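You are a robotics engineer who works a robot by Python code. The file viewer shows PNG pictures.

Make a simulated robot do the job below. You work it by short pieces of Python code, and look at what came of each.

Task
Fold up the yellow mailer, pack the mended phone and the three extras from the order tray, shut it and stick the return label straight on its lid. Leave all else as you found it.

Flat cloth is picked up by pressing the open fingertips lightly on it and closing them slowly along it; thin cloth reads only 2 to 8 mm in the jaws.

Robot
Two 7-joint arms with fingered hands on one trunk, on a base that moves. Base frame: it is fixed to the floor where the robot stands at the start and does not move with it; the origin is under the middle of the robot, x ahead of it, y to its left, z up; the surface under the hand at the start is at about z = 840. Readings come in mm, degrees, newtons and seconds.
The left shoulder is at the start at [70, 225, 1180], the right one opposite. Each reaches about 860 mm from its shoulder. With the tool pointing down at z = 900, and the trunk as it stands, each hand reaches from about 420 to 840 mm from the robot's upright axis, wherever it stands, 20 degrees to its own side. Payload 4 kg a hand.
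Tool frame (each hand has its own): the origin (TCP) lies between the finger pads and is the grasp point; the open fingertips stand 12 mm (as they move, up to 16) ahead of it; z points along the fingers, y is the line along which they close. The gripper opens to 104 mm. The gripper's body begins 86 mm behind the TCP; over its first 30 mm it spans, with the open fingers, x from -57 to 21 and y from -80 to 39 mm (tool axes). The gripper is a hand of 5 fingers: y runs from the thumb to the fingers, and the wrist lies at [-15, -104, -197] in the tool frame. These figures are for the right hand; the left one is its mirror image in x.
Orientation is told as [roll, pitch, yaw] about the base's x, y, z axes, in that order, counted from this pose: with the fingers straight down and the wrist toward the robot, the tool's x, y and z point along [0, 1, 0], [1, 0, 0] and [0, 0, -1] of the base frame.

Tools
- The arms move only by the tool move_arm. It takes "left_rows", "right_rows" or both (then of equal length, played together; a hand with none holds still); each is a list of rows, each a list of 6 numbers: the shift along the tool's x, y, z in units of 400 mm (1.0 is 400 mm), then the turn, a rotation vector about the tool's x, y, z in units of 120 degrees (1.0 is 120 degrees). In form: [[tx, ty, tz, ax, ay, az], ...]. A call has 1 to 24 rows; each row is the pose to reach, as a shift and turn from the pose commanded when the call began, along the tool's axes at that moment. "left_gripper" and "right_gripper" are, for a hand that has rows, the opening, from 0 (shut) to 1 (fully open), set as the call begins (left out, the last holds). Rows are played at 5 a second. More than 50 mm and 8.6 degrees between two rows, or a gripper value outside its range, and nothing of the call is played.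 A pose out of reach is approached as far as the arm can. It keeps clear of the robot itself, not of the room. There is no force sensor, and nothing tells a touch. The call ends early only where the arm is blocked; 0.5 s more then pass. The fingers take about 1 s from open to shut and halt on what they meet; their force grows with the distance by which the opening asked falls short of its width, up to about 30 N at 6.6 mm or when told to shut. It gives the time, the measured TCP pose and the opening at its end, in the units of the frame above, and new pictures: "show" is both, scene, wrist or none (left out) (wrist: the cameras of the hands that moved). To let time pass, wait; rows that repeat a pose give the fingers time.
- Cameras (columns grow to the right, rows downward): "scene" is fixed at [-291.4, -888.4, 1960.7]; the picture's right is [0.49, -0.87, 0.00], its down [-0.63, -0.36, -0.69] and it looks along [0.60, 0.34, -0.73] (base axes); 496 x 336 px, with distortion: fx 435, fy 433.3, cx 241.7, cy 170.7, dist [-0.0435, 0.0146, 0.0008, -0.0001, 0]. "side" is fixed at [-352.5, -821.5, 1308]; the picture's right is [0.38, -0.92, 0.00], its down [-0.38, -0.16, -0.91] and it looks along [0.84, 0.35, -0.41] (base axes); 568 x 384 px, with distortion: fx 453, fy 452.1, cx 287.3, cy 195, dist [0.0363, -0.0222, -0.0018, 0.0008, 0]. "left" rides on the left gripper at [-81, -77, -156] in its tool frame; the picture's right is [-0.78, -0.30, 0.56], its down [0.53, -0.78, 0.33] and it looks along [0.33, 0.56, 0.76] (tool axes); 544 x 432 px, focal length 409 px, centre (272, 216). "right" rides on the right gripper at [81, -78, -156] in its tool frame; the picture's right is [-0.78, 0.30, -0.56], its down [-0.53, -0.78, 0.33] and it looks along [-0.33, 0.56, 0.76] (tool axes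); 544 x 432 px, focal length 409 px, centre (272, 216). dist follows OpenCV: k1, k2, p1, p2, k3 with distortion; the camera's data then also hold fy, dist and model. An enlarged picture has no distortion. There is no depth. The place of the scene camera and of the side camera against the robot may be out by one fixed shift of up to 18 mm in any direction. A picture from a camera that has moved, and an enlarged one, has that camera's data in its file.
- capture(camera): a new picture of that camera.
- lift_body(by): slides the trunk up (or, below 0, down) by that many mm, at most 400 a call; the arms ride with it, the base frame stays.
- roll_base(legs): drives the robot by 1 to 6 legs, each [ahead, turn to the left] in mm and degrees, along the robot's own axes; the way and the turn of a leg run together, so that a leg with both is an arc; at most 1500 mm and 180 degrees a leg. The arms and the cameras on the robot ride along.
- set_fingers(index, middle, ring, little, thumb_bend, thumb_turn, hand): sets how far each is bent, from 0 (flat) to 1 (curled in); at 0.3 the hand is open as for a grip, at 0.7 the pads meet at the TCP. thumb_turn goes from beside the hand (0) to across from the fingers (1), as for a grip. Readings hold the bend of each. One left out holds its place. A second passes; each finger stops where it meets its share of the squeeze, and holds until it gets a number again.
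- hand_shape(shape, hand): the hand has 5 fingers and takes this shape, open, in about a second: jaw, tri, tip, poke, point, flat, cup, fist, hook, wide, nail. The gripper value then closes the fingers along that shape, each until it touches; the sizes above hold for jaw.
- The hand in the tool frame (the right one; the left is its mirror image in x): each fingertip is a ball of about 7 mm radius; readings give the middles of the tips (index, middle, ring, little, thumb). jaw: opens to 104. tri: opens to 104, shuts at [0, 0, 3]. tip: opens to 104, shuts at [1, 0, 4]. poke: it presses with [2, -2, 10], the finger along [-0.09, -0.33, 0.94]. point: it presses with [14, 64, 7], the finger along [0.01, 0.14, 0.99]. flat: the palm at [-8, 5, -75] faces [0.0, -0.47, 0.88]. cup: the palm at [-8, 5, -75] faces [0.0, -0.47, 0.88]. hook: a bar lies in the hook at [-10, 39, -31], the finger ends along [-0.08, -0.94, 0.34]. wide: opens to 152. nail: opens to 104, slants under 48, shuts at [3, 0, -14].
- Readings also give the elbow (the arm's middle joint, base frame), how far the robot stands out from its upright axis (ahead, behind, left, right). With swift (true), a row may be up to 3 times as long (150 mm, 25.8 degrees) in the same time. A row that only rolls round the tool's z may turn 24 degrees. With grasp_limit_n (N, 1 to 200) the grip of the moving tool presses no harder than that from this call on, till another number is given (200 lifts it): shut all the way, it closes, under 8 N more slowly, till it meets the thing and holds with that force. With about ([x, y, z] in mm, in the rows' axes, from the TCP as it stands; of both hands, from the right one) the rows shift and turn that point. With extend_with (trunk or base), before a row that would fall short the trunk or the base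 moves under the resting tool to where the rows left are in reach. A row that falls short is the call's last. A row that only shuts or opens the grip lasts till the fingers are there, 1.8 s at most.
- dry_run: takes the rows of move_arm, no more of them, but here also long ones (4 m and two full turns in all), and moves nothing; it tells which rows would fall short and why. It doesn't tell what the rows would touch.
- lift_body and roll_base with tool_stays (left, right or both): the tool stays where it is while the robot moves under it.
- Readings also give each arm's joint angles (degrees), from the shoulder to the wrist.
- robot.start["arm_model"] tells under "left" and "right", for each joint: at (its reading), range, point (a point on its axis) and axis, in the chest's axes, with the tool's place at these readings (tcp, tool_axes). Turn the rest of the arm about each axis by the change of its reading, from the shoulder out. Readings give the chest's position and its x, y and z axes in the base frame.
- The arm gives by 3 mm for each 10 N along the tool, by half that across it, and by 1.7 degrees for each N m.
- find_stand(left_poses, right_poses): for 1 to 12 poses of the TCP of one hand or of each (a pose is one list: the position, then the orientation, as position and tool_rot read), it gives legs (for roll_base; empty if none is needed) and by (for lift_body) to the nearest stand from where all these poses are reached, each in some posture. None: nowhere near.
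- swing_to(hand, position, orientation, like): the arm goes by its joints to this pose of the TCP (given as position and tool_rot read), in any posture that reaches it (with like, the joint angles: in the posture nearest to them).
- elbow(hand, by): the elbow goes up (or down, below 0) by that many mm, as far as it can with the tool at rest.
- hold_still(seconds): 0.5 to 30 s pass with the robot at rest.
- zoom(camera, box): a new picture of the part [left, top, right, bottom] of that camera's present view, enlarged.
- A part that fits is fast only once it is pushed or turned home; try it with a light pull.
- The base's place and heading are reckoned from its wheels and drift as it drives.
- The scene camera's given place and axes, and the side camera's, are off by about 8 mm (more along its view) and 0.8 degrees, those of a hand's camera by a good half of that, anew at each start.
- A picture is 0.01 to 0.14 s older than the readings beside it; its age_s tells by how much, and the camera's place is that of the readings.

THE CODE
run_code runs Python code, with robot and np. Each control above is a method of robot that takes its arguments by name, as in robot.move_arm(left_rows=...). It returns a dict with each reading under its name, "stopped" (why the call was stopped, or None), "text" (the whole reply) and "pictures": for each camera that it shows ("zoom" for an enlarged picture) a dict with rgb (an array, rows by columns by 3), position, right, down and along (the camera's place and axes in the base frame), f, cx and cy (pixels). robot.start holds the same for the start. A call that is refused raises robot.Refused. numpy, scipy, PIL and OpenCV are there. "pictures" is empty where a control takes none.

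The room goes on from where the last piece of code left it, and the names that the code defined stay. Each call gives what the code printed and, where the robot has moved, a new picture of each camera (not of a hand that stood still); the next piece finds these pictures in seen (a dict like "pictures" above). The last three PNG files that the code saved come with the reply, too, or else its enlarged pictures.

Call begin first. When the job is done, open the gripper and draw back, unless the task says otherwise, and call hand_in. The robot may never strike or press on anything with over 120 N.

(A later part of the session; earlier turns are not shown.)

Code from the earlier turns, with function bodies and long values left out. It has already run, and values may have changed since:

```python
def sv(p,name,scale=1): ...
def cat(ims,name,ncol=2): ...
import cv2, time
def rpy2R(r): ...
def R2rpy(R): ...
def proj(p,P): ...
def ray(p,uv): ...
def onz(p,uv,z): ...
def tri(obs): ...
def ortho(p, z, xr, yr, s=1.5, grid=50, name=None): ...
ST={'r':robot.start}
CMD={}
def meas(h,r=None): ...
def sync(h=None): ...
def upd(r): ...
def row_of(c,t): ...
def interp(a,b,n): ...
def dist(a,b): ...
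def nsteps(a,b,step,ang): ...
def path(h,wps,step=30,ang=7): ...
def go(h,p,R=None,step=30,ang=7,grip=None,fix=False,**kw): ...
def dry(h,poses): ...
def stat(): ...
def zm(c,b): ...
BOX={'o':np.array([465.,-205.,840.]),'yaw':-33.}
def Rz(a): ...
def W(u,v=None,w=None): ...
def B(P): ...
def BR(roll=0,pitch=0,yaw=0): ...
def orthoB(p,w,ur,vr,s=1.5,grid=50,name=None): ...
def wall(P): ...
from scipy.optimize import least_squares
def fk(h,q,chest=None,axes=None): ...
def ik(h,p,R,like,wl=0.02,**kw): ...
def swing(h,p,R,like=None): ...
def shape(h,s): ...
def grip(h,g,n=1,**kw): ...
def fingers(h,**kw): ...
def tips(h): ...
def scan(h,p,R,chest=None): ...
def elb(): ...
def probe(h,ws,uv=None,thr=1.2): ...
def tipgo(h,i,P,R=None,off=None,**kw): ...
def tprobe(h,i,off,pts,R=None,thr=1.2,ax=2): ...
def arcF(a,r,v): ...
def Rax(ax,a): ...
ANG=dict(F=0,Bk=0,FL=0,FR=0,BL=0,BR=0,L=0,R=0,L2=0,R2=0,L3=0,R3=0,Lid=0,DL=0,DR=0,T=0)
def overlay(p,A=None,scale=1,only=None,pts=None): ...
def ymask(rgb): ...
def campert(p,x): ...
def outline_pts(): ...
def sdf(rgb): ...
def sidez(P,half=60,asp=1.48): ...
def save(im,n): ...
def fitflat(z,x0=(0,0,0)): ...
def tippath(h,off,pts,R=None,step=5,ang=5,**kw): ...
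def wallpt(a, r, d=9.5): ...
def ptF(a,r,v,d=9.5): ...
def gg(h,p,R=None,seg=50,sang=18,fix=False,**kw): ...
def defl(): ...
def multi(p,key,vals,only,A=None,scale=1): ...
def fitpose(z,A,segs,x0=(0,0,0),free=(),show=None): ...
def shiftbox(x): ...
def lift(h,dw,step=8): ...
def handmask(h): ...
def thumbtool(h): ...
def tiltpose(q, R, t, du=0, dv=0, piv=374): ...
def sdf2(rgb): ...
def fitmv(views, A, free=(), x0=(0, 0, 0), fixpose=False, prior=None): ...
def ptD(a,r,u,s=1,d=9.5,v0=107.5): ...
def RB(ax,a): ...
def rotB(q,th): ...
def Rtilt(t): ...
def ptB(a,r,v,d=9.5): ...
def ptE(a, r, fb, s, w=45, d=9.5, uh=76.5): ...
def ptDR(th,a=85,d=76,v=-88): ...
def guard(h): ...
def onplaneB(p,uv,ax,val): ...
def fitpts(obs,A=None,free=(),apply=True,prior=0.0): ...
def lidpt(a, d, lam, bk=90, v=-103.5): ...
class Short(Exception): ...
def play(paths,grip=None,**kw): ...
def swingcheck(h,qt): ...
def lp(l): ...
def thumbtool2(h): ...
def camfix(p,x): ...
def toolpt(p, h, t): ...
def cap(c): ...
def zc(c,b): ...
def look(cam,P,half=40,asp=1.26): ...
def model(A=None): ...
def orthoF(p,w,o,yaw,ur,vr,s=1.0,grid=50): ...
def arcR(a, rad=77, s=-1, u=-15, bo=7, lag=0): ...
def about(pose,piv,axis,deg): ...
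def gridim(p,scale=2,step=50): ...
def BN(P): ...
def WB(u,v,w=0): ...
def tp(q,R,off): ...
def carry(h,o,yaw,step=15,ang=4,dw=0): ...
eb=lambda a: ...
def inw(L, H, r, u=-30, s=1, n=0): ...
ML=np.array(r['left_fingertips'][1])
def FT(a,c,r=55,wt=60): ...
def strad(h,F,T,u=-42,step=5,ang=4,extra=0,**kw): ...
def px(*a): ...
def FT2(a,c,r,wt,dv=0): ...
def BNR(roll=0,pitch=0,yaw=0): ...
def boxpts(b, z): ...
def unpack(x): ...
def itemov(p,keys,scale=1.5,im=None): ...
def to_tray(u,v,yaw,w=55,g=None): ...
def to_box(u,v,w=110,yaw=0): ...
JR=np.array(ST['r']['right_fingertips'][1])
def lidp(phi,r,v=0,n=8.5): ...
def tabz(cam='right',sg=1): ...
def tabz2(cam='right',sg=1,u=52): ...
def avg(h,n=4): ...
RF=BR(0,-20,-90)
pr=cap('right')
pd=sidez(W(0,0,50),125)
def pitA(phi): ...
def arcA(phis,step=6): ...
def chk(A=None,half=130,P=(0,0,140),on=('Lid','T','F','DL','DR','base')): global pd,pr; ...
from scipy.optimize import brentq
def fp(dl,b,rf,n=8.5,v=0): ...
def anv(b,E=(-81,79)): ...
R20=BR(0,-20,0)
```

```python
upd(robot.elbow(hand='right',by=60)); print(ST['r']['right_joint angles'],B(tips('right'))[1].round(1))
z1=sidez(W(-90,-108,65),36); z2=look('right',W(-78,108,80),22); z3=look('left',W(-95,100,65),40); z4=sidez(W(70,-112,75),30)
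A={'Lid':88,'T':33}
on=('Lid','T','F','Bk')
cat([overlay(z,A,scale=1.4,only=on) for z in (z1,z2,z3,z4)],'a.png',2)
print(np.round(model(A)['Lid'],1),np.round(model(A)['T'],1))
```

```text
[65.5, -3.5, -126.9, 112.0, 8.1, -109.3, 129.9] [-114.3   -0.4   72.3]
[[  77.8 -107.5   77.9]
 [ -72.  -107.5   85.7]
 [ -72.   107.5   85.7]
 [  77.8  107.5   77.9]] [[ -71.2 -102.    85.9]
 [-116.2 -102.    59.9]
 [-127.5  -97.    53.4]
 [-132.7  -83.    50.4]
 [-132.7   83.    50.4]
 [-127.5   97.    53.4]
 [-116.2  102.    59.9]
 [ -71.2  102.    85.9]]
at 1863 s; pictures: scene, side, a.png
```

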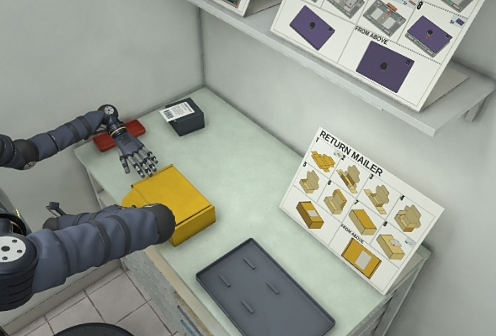

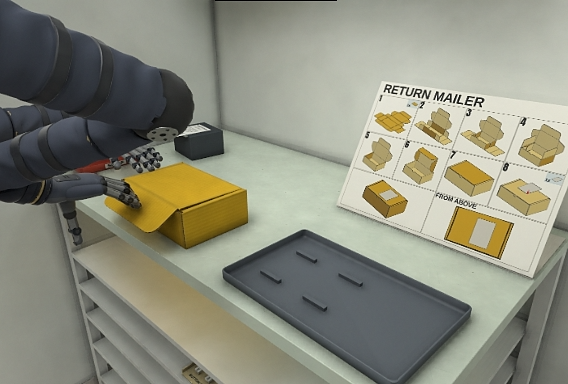

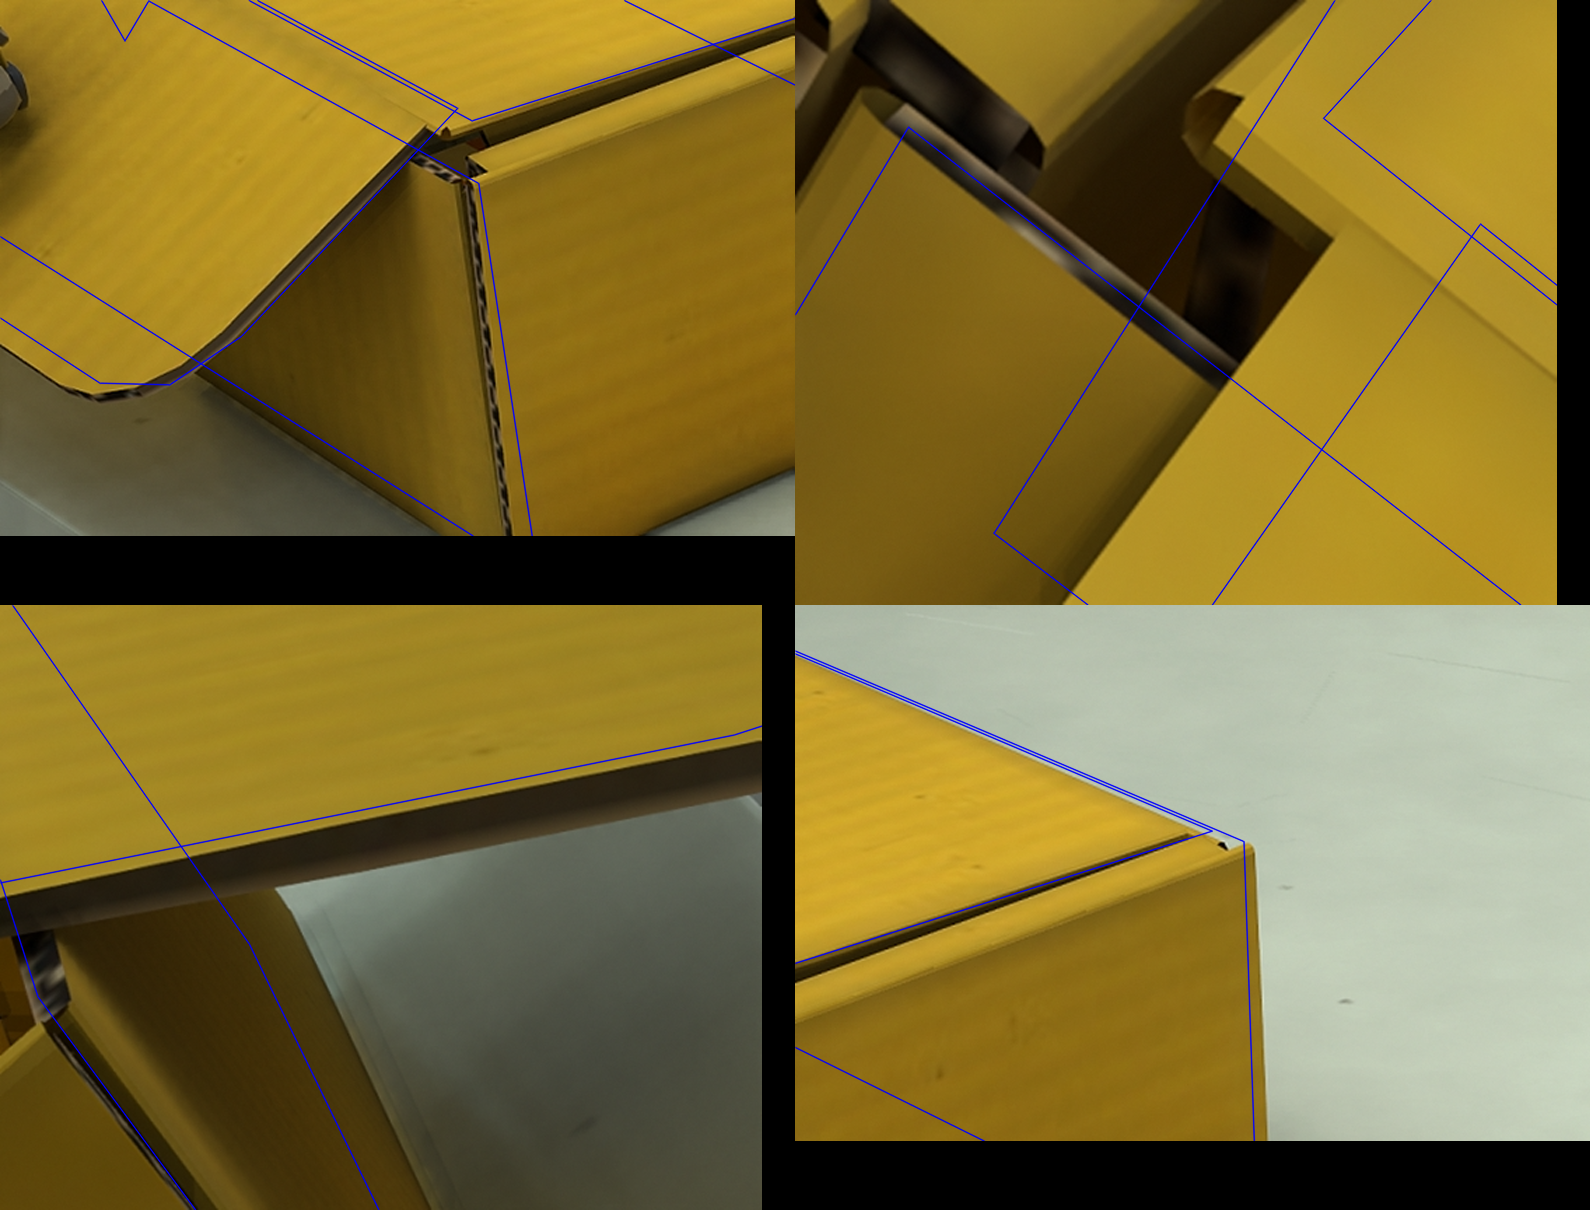

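```python
HH=np.array([75,78.5]); LL=151.5
def crs(dl): d=np.radians(dl); return HH+LL*np.array([-np.cos(d),np.sin(d)])
def fp(dl,b,rf,n=8.5,v=0):
    g=np.radians(b-dl)
    P=crs(dl)+rf*np.array([-np.cos(g),-np.sin(g)])+n*np.array([-np.sin(g),np.cos(g)])
    return (float(P[0]),v,float(P[1]))
def anv(b,E=(-81,78.5)):
    def f(dl):
        g=np.radians(b-dl)
        return (np.array(E)-crs(dl))@np.array([-np.sin(g),np.cos(g)])+1.5
    return brentq(f,-3,40)
def lidpoly(dl,b):
    c=crs(dl); t=fp(dl,b,71,0); t1=fp(dl,b,52,0)
    return [np.array([(HH[0],-107.5,HH[1]),(c[0],-107.5,c[1]),(c[0],107.5,c[1]),(HH[0],107.5,HH[1])]),
            np.array([(c[0],-102,c[1]),(t1[0],-102,t1[2]),(t[0],-83,t[2]),(t[0],83,t[2]),(t1[0],102,t1[2]),(c[0],102,c[1])])]
def ovl(p,dl,b,scale=1.4):
    im=overlay(p,scale=scale,only=('F',))
    for P in lidpoly(dl,b):
        uv=proj(p,W(P))*scale-0.5; cv2.polylines(im,[np.round(uv*16).astype(np.int32)],True,(255,0,0),1,cv2.LINE_AA,4)
    return im
def chk2(dl,b):
    global z1,z2
    z1=sidez(W(-70,-70,90),70); z2=cap('right')
    cat([ovl(z1,dl,b,1.5),ovl(z2,dl,b,1.33)],'a.png',2)
print([(b,round(anv(b),1),round(float(np.linalg.norm(crs(anv(b))-[-81,78.5])),1)) for b in [33,45,55,65,72,80,85]])
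tippath('right',JR,[fp(anv(b),b,rf,n=3) for b,rf in [(40,45),(50,51),(60,54),(68,54)]],R20,step=3)
print(B(tips('right'))[:3].round(1),np.round(fp(anv(68),68,54),1),B(tips('left'))[1].round(1),ST['r']['right_joint angles'])
chk2(anv(68),68)
```

```text
[(33, 1.7, 6.4), (45, 2.4, 7.8), (55, 3.2, 9.7), (65, 4.5, 12.8), (72, 5.9, 16.5), (80, 8.8, 24.0), (85, 11.7, 31.6)]
[[-106.9   17.2   48.8]
 [-107.7    0.4   46.5]
 [-105.7  -15.1   52.2]] [-108.     0.    47.5] [ -4.5 116.4  84. ] [51.2, 5.1, -115.9, 107.8, -8.8, -105.0, 113.4]
at 1865 s; pictures: scene, right, side, a.png
```

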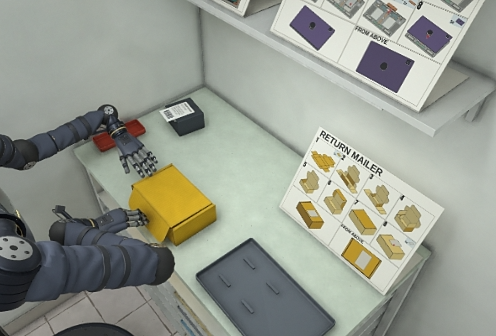

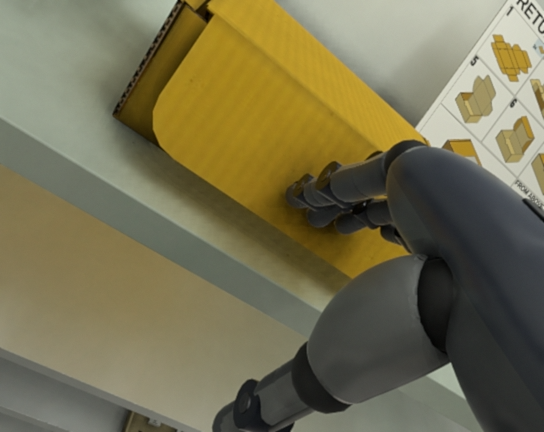

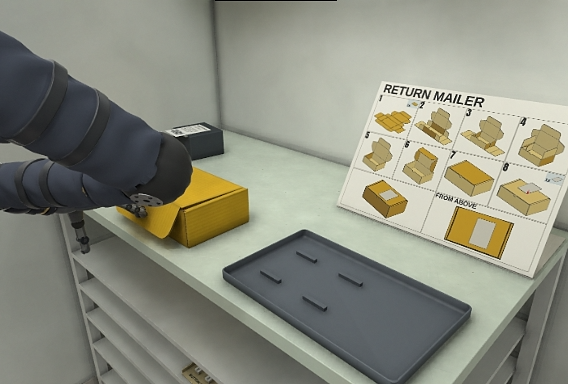

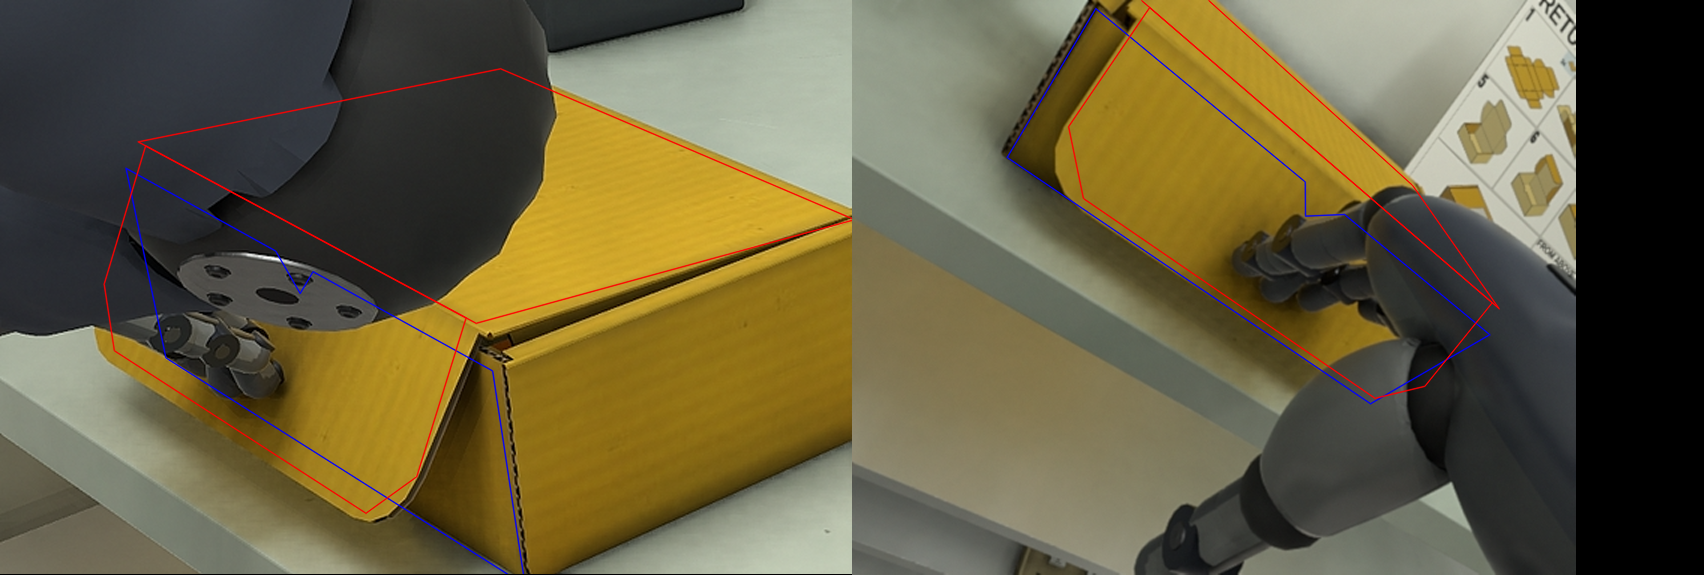

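```python
tippath('left',ML,[(-5,116,74.5)],RF,step=2)
print(B(tips('left'))[1].round(1),(B(meas('left')[0])-B(CMD['left'][0])).round(1))
tippath('right',JR,[fp(dl,b,rf,n=3) for dl,b,rf in [(7,73,52),(11,79,50),(16,86,49)]],R20,step=4)
print(B(tips('right'))[:3].round(1),np.round(fp(16,86,49),1),B(tips('left'))[1].round(1),ST['r']['right_joint angles'])
chk2(16,86)
```

```text
[ -4.2 118.2  84.7] [0.8 1.4 7.2]
[[-91.   17.3  77. ]
 [-86.7   0.7  76.1]
 [-89.7 -15.   80.4]] [-95.4   0.   77.1] [ -5.2 118.3  85.4] [51.7, 7.0, -110.2, 111.3, -8.2, -105.4, 107.6]
at 1869 s; pictures: scene, right, side, a.png
```

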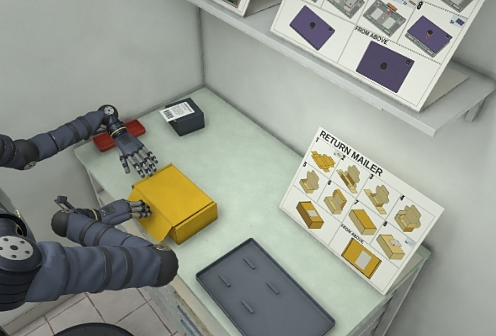

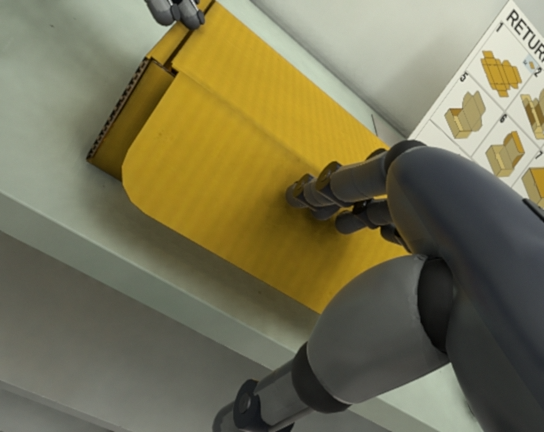

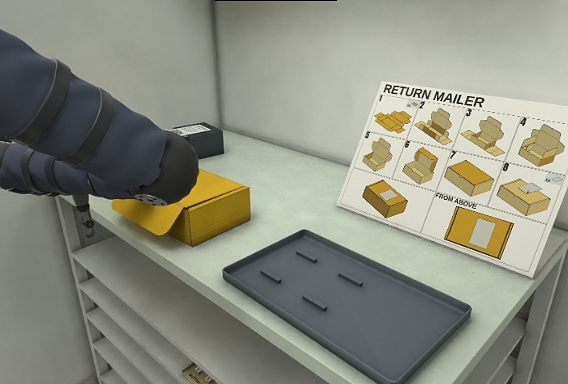

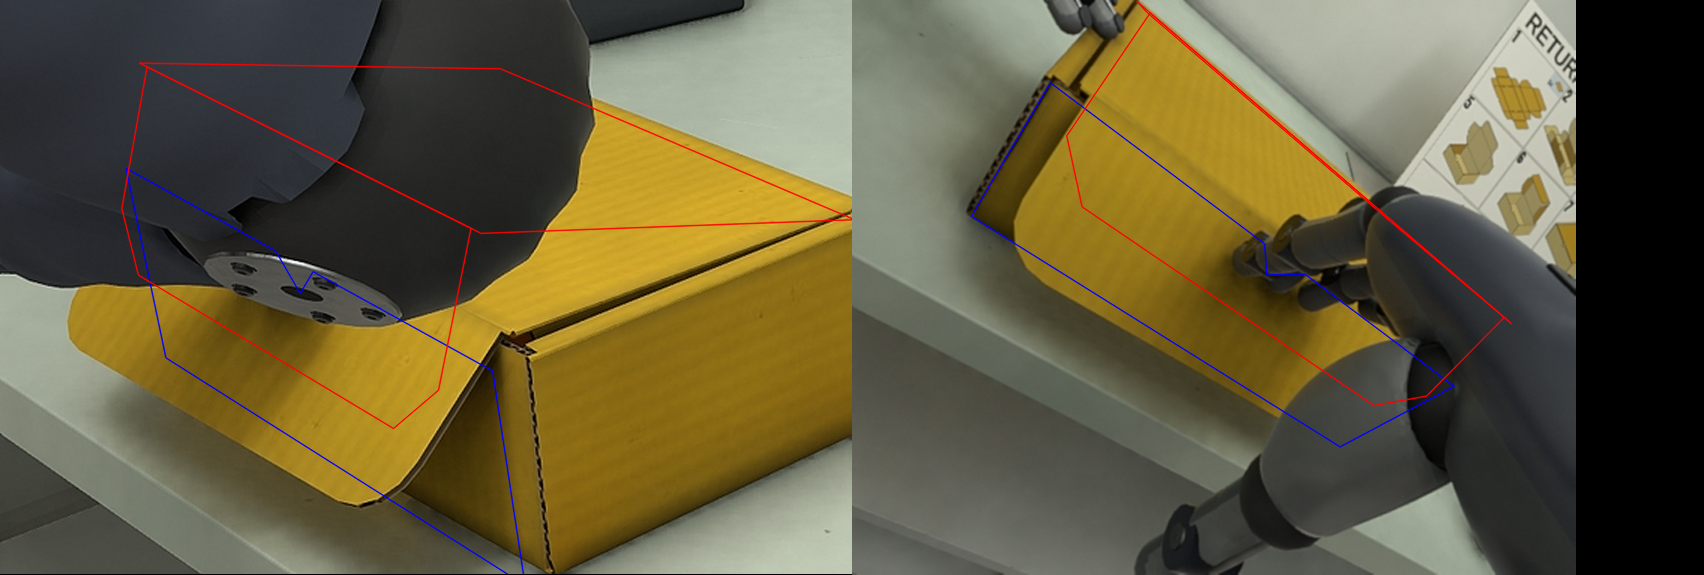

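```python
tippath('right',JR,[(-95,0,84)]+[fp(dl,35,25,n=10) for dl in [6,12,20,28,36,44,52]],R20,step=6)
print(B(tips('right'))[:3].round(1))
gg('right',W(-150,10,260),BR(0,-10,0))
upd(robot.elbow(hand='right',by=60))
pd=sidez(W(-10,0,110),125); pr=cap('right'); pl=cap('left')
cat([ovl(pd,35,30,1.5),ovl(pr,35,30,1.5),ovl(pl,35,30,1.5)],'a.png',2)
```

```text
[[-38.1  16.9 217. ]
 [-36.3   0.7 216.6]
 [-36.8 -15.4 220.4]]
at 1880 s; pictures: scene, right, side, a.png
```

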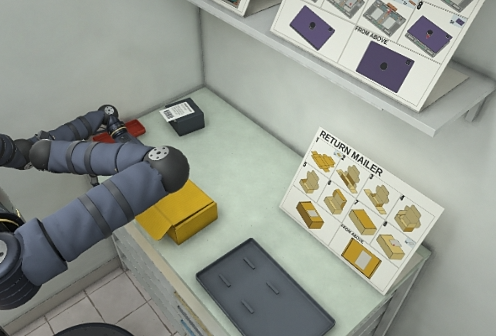

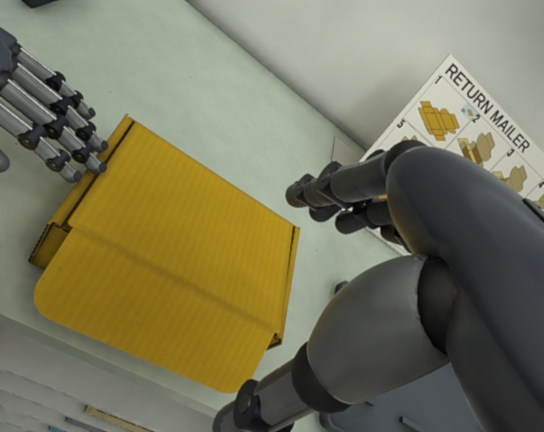

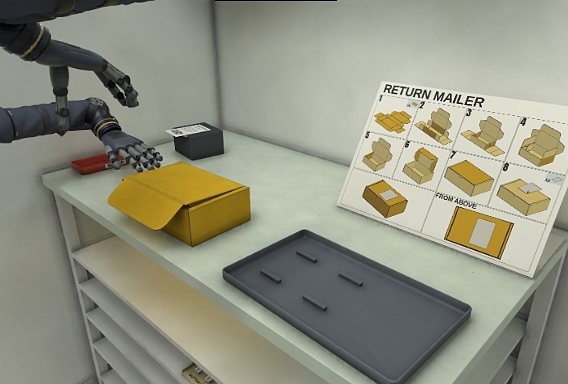

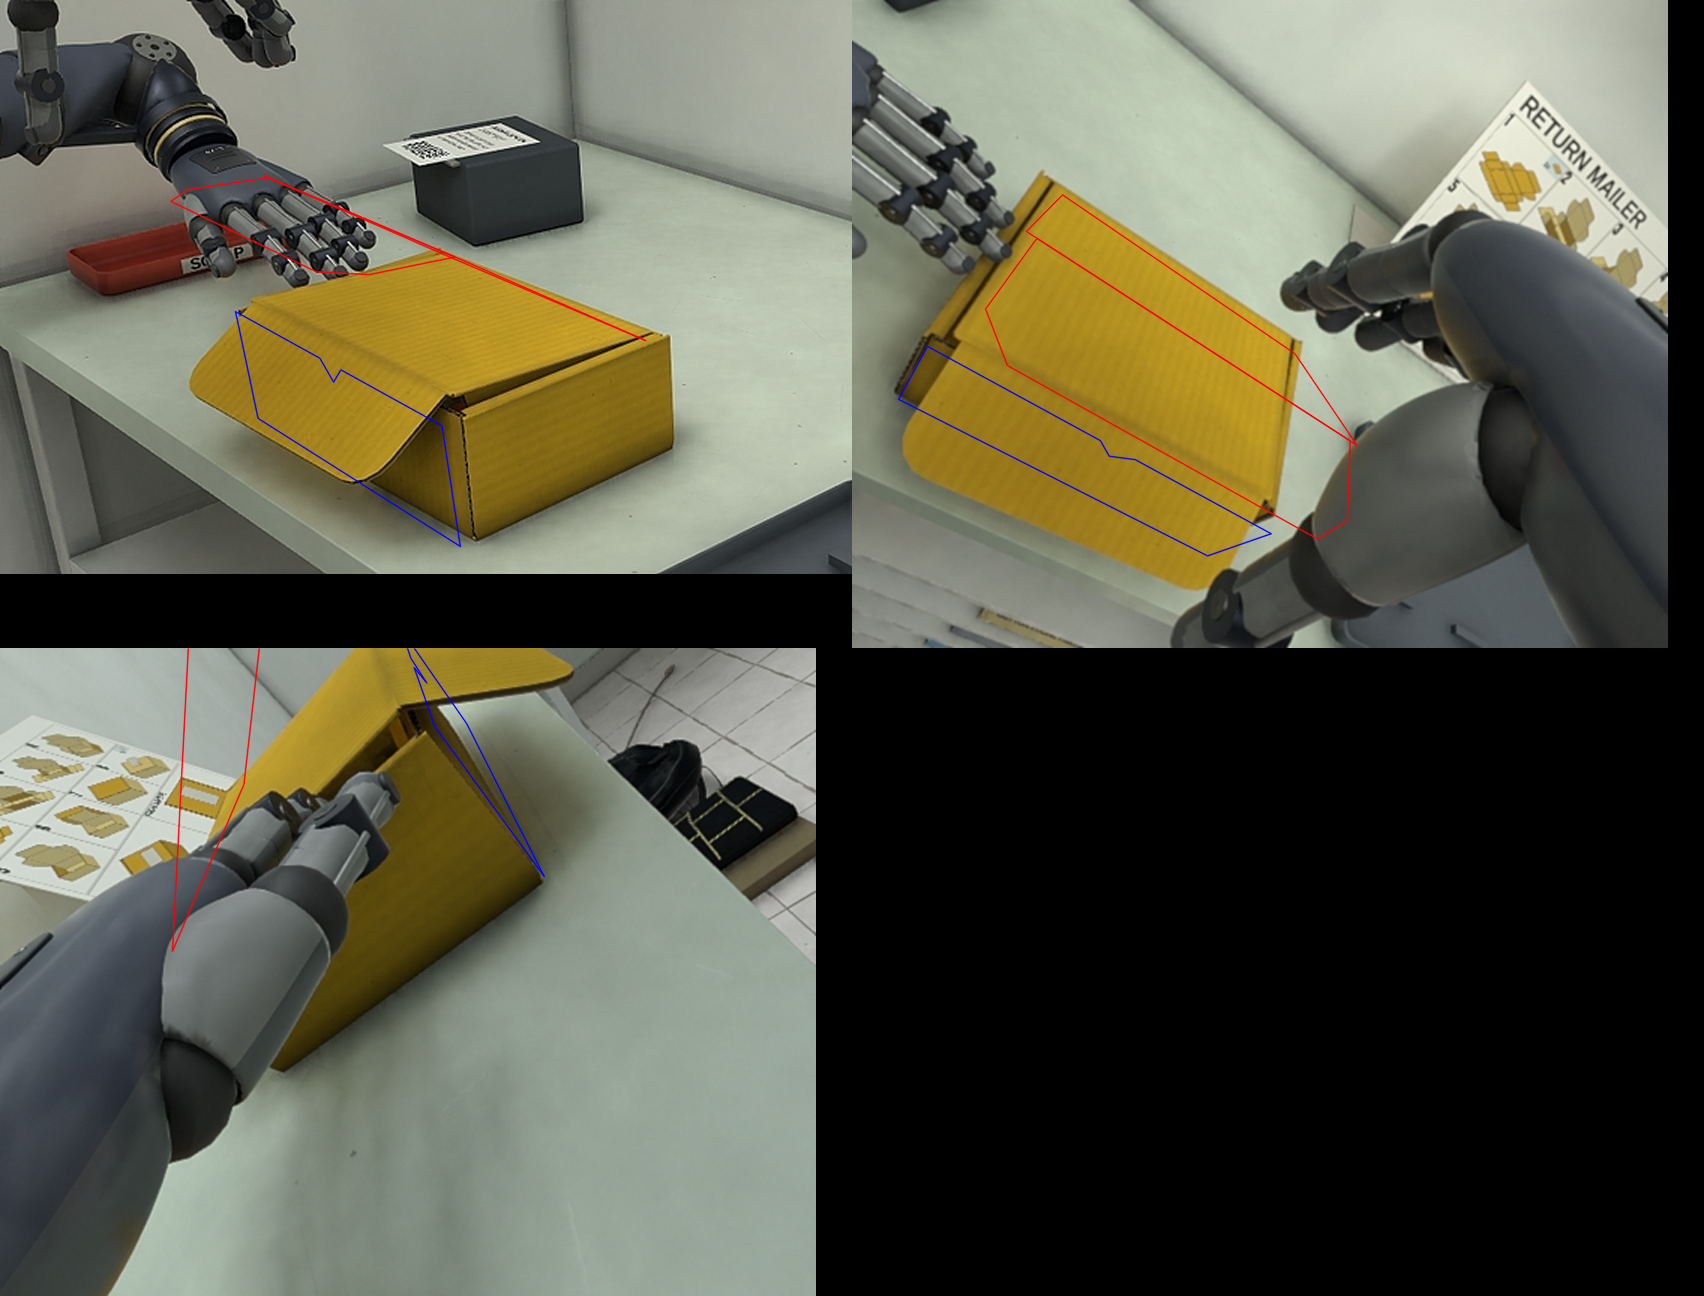

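```python
obs=[(pd,('base',0),np.array([474,539])/1.5),(pd,('base',3),np.array([674,448])/1.5),(pd,('Bk',1),np.array([663,334])/1.5),(pd,('F',1),np.array([463,414])/1.5),(pd,('F',5),np.array([239,312])/1.5),
(pr,('F',5),np.array([928-852,337])/1.5),(pr,('base',1),np.array([896-852,392])/1.5),(pr,('Bk',2),np.array([1045-852,174])/1.5),(pr,('Bk',1),np.array([1299-852,343])/1.5),(pr,('F',1),np.array([1272-852,514])/1.5),
(pl,('base',1),np.array([543,880-648])/1.5),(pl,('base',2),np.array([281,1071-648])/1.5)]
ANG['Bk']=90
fitpts(obs,free=('F',))
print(BOX,B(tips('left'))[1].round(1))
fingers('right',index=0,middle=0,ring=0,little=0)
print(np.round(ST['r']['right_fingertips'],1),ST['r']['right_bend'])
pr=cap('right')
cat([ovl(pd,3.5,42,1.5),ovl(pr,3.5,42,1.5),ovl(pl,3.5,42,1.5)],'a.png',2)
```

```text
fit [ 8.1  4.8  2.1 88.5] res [[1.3, -1.2], [-1.2, -2.6], [-0.0, 0.2], [-1.4, 1.5], [1.2, -2.0], [0.5, 0.6], [-0.6, 0.2], [-1.0, 1.6], [0.5, 0.4], [0.3, -0.1], [-1.2, 0.7], [0.9, 0.1]]
{'o': array([ 402.9, -267.6,  840. ]), 'yaw': np.float64(-19.206816706121266)} [ -7.5 113.8  83.8]
[[ 10.1  76.2  -6.1]
 [-11.6 102.3 -15.7]
 [-32.7  98.4 -24.3]
 [-50.3  68.8 -28.1]
 [  0.4 -58.9   1.9]] [0.16, 0.04, 0.0, 0.11, 0.33, 0.98]
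at 1881 s; pictures: scene, right, side, a.png
```

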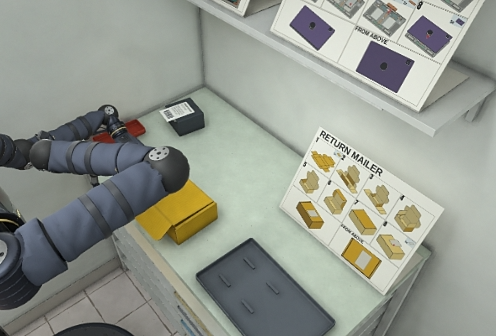

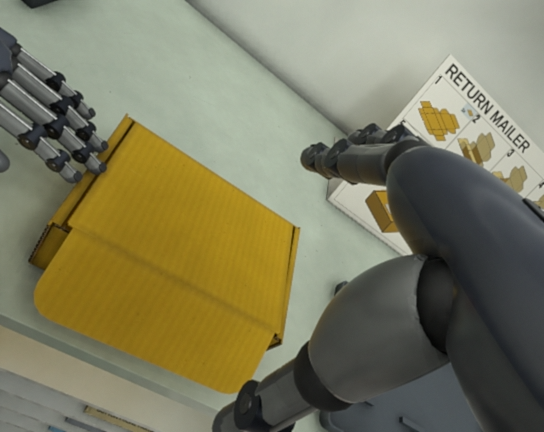

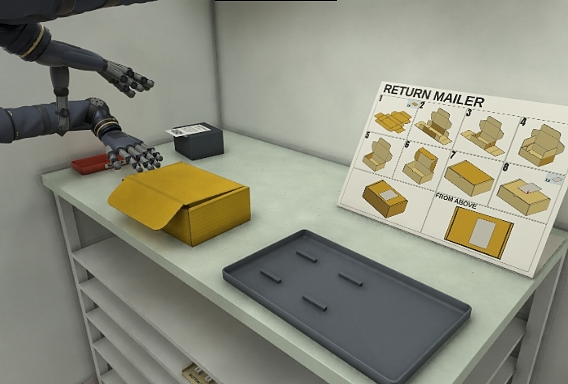

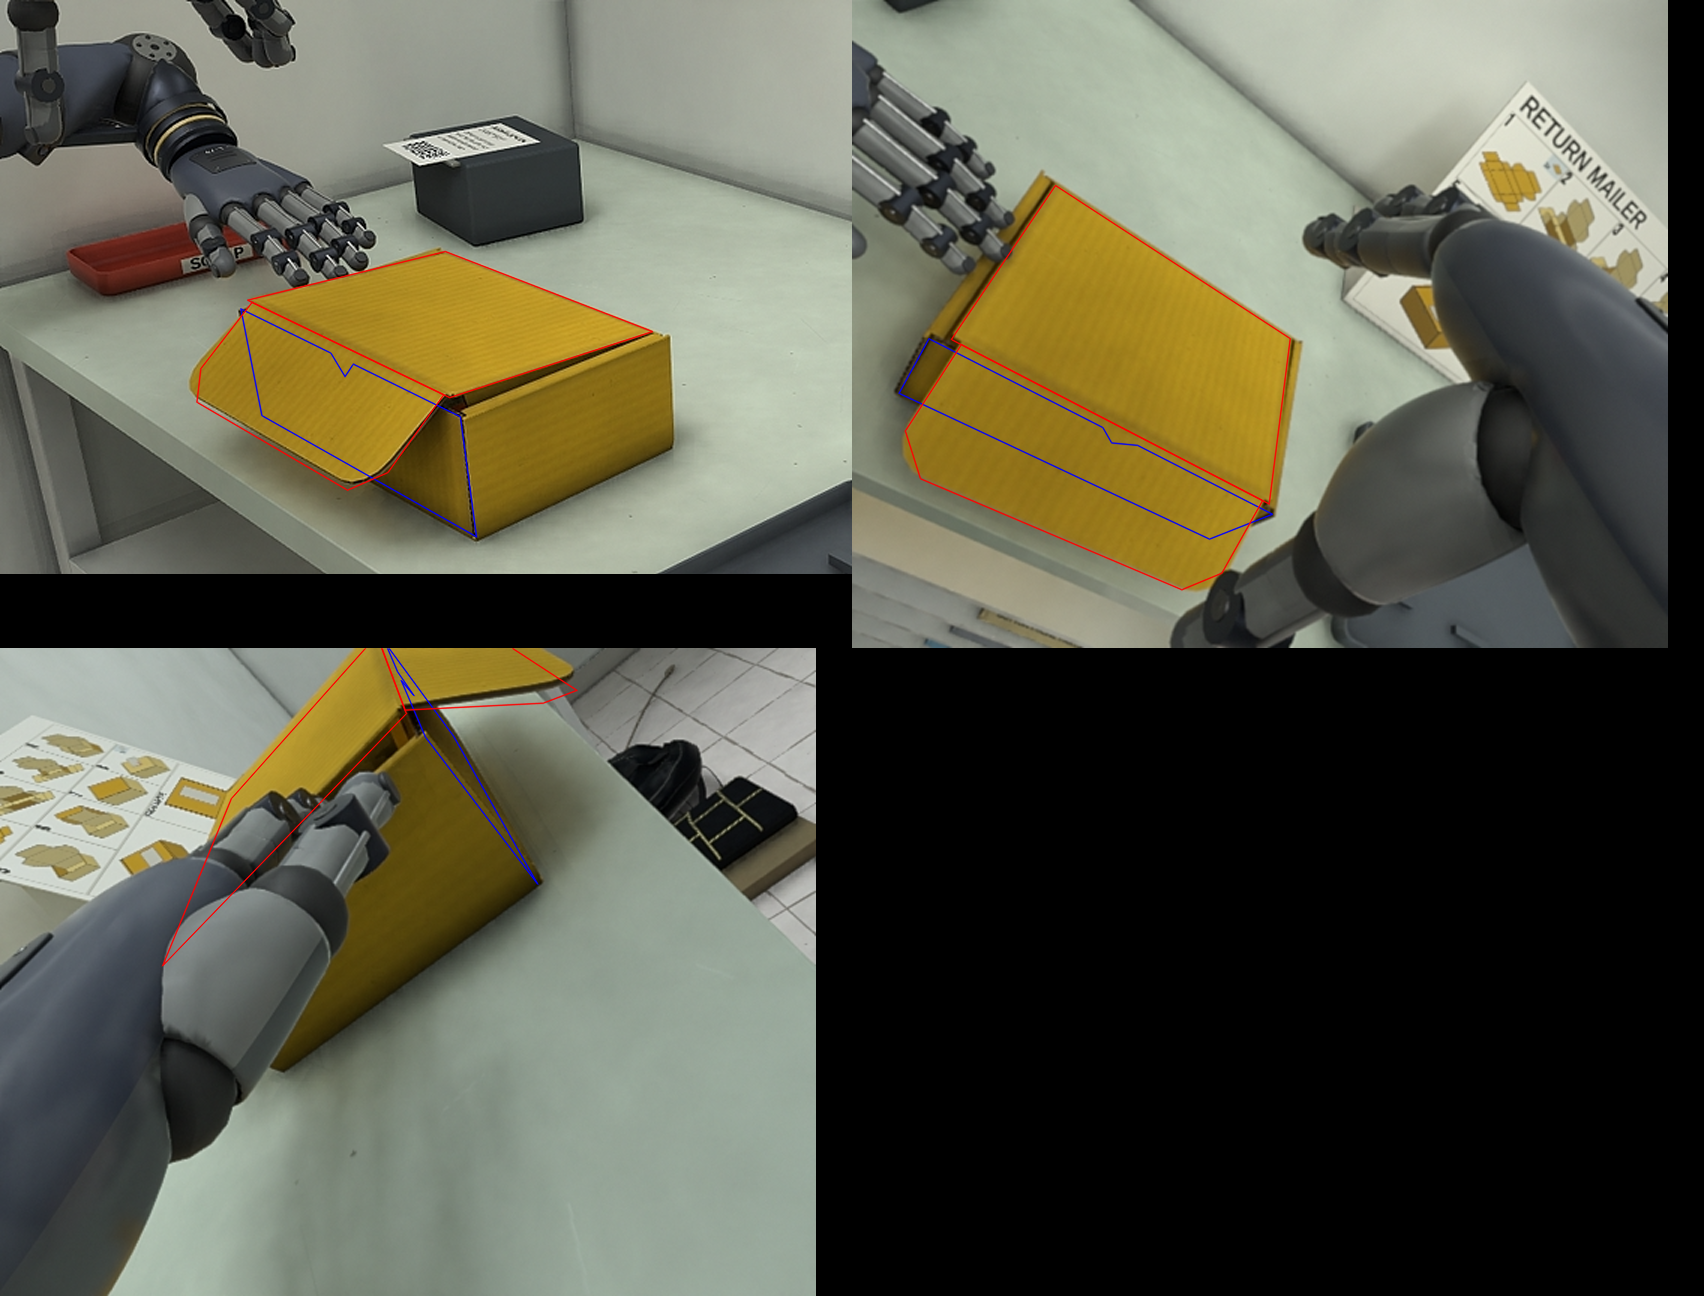

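```python
RF=BR(0,-20,-90)
sync('left')
t=B(tips('left'))[1]
tippath('left',ML,[(t[0],t[1]+1,t[2]+3),(t[0],t[1]+8,t[2]+12),(-5,128,105)],RF,step=2)
print(B(tips('left'))[1].round(1),np.round(ST['r']['right_fingertips'],1),ST['r']['right_bend'])
pd=sidez(W(-10,0,110),125); pr=cap('right'); pl=cap('left')
cat([ovl(pd,3.5,40,1.5),ovl(pl,3.5,40,1.33)],'a.png',2)
```

```text
[ -6.  127.6  94.1] [[ 10.5  96.  -25. ]
 [-10.2 106.  -19.5]
 [-32.7  98.4 -24.3]
 [-53.7  76.8 -36.2]
 [  1.  -58.4   1.7]] [0.0, 0.0, 0.0, 0.01, 0.31, 0.99]
at 1884 s; pictures: scene, right, left, side, a.png
```

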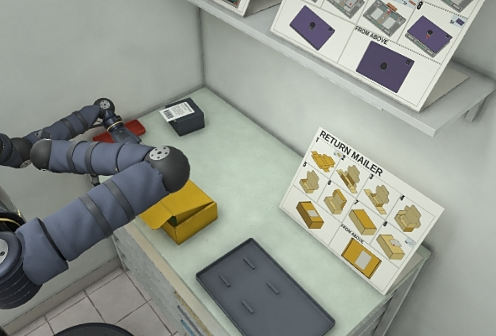

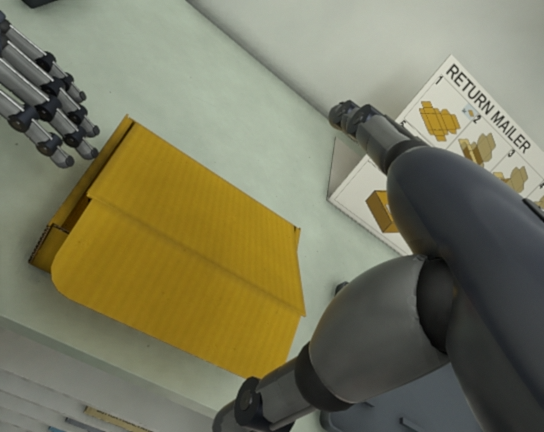

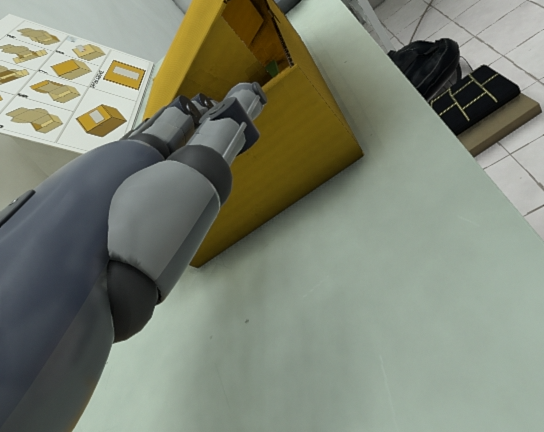

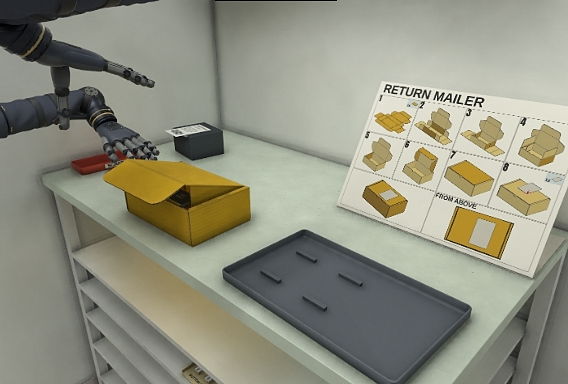

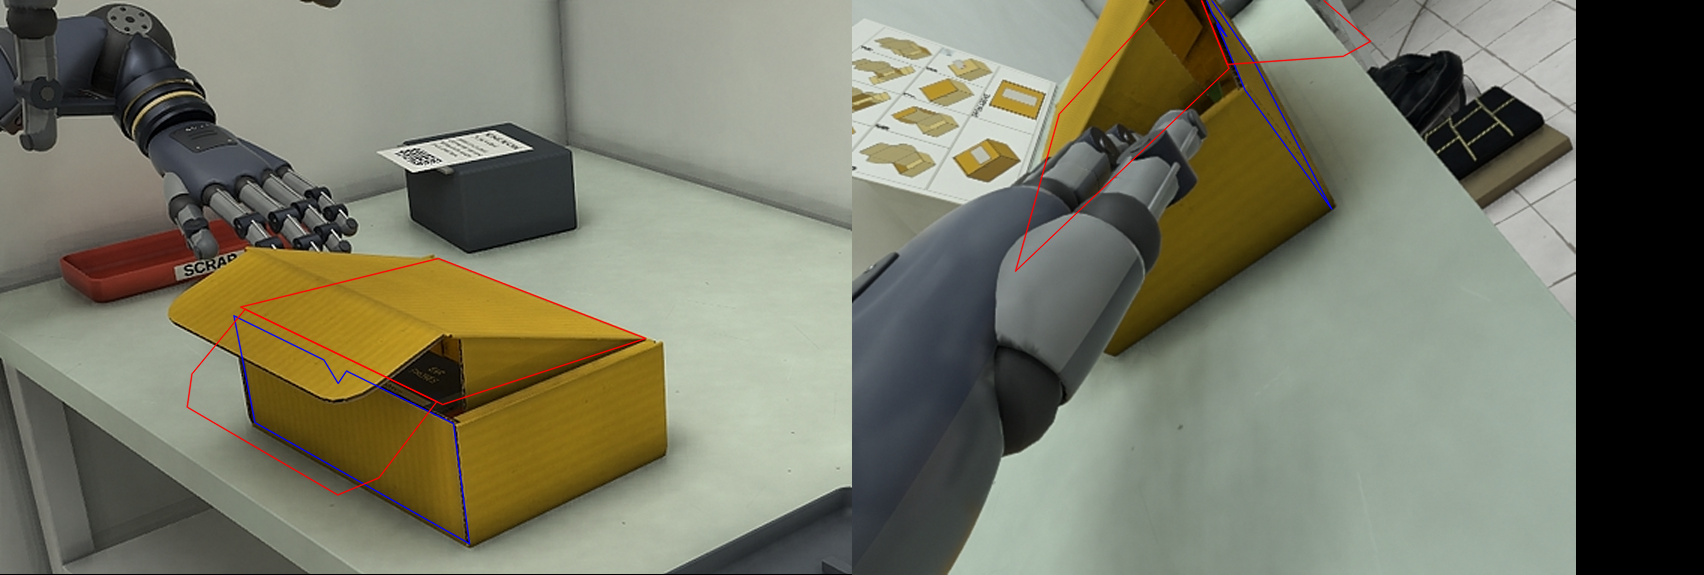

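```python
ILF=np.array([-10.5,96,-25.]); TO=np.array([0.7,-58.6,1.8])
like=np.array(ST['r']['left_joint angles'],float)
for R in [BR(0,-10,-90),BR(0,-10,-80),BR(0,5,-90),BR(0,-20,-85)]:
    p,_=tp((84,88,58),R,ILF); q,e=ik('left',p,R,like); el=fk('left',q)[2][3]; print(B(p).round(),q.round(),round(e,1),B(el).round(),wall(el).round())
like=np.array(ST['r']['right_joint angles'],float)
R15=BR(0,-15,0)
for dl,b,rf in [(19,40,58),(8,50,58),(6,70,56),(15,86,54),(30,106,52)]:
    p,_=tp(fp(dl,b,rf,v=50),R15,TO); q,e=ik('right',p,R15,like); like=q; print(B(p).round(),q.round(),round(e,1))
print(np.round(ST['r']['left_fingertips'],1))
def fitlid(obs):
    def f(x):
        P=lidpoly(*x); out=[]
        for p,(i,j),uv in obs:
            Pw=W(P[i][j]); out.append((proj(p,Pw)-np.array(uv))*((Pw-p['position'])@p['along'])/p['f'])
        return np.concatenate(out)
    s=least_squares(f,[20,60]); print('lid',s.x.round(1),s.fun.round(1)); return s.x
cat([ovl(pd,19,40,1.5),ovl(pr,19,40,1.33)],'a.png',2)
```

```text
[ 94. 178.  17.] [  54.   17.  -17.   21.   72.  -85. -106.] 0.1 [-182.  272.  292.] 230.0
[ 79. 179.  17.] [ 39.  21. -13.  48.  72. -81. -88.] 0.0 [-238.  298.  235.] 204.0
[ 94. 186.  41.] [ 49.  19. -23.  44.  62. -87. -87.] 0.0 [-200.  284.  271.] 217.0
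[ 87. 170.   2.] [  54.   17.  -12.   12.   78.  -83. -113.] 0.2 [-182.  272.  291.] 229.0
[-69.  49. 132.] [  85.   -3. -117.  105.   29.  -89.  120.] 0.0
[-68.  49.  84.] [  80.   -4. -121.  100.   25.  -86.  122.] 0.0
[-52.  49.  65.] [  79.   -4. -123.   95.   23.  -82.  122.] 0.0
[-41.  49.  86.] [  81.   -3. -121.   96.   25.  -82.  120.] 0.0
[-21.  49. 123.] [  85.   -2. -118.   97.   29.  -80.  116.] 0.0
[[-12.1  96.1 -25.3]
 [ 10.8 105.8 -19.2]
 [ 31.5  97.7 -24.9]
 [ 55.2  76.6 -36.5]
 [-40.8  56.4 -46.9]]
at 1884 s; pictures: a.png
```

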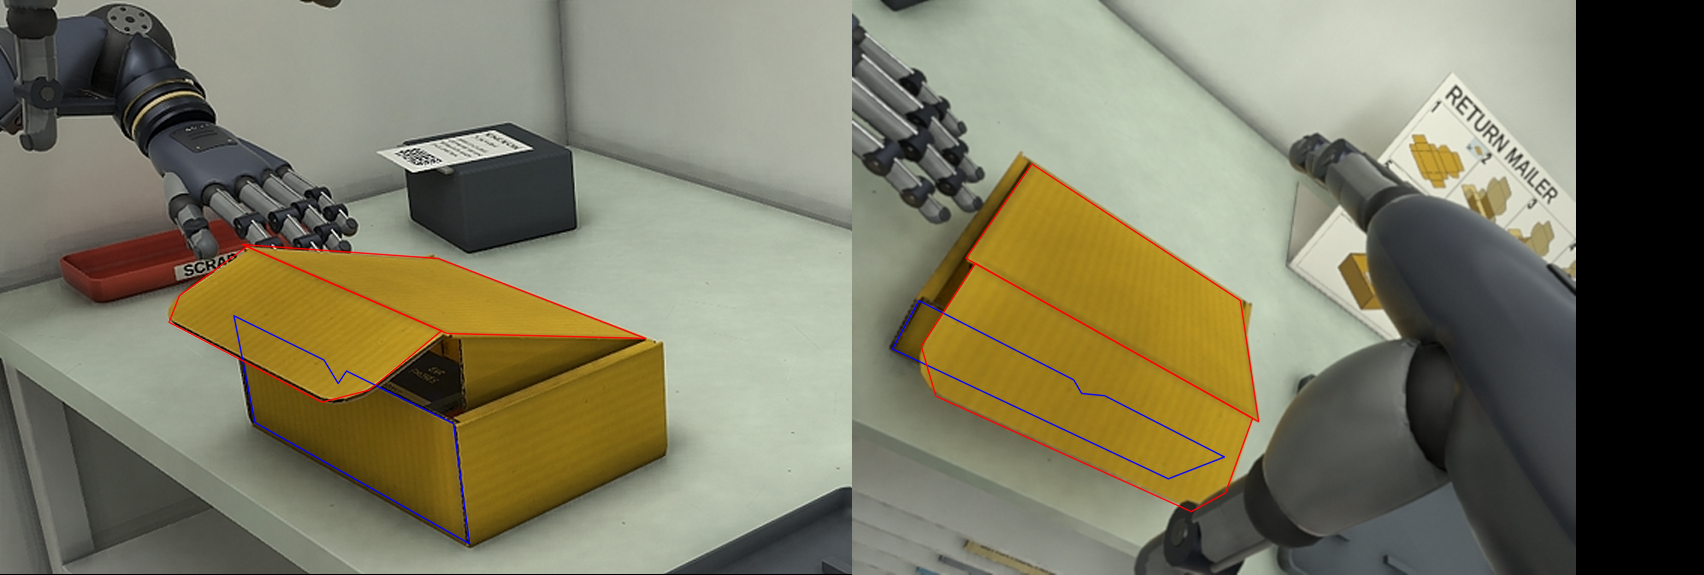

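```python
RBk=BR(0,5,-90); ILF=np.array([-12,96,-25.])
tippath('left',ML,[(-5,140,140)],RF,step=12)
fingers('left',thumb_bend=0.0,thumb_turn=0.0)
gg('left',*tp((100,135,130),RBk,ILF))
print(np.round(ST['r']['left_fingertips'],1))
tippath('left',ILF,[(100,85,85),(100,76,50),(90,76,50)],RBk,step=8)
print(B(tips('left')).round(1),ST['r']['left_joint angles'],elb())
a=look('scene',W(80,100,60),60); b=look('right',W(80,100,60),50)
cat([overlay(a,only=['Bk'],scale=1.5),overlay(b,only=['Bk'],scale=1.2)],'a.png',2)
```

```text
[[ -12.1   96.1  -25.3]
 [  10.8  105.8  -19.2]
 [  31.5   97.7  -24.9]
 [  55.2   76.6  -36.5]
 [-107.3  -45.4  -89.1]]
[[ 89.   75.7  38.3]
 [111.8  66.9  30.8]
 [132.6  74.2  37.3]
 [156.4  93.7  51.2]
 [ -5.7 208.  120.1]] [51.2, 16.7, -25.7, 38.0, 60.0, -83.7, -88.1] 235
at 1893 s; pictures: scene, left, side, a.png
```

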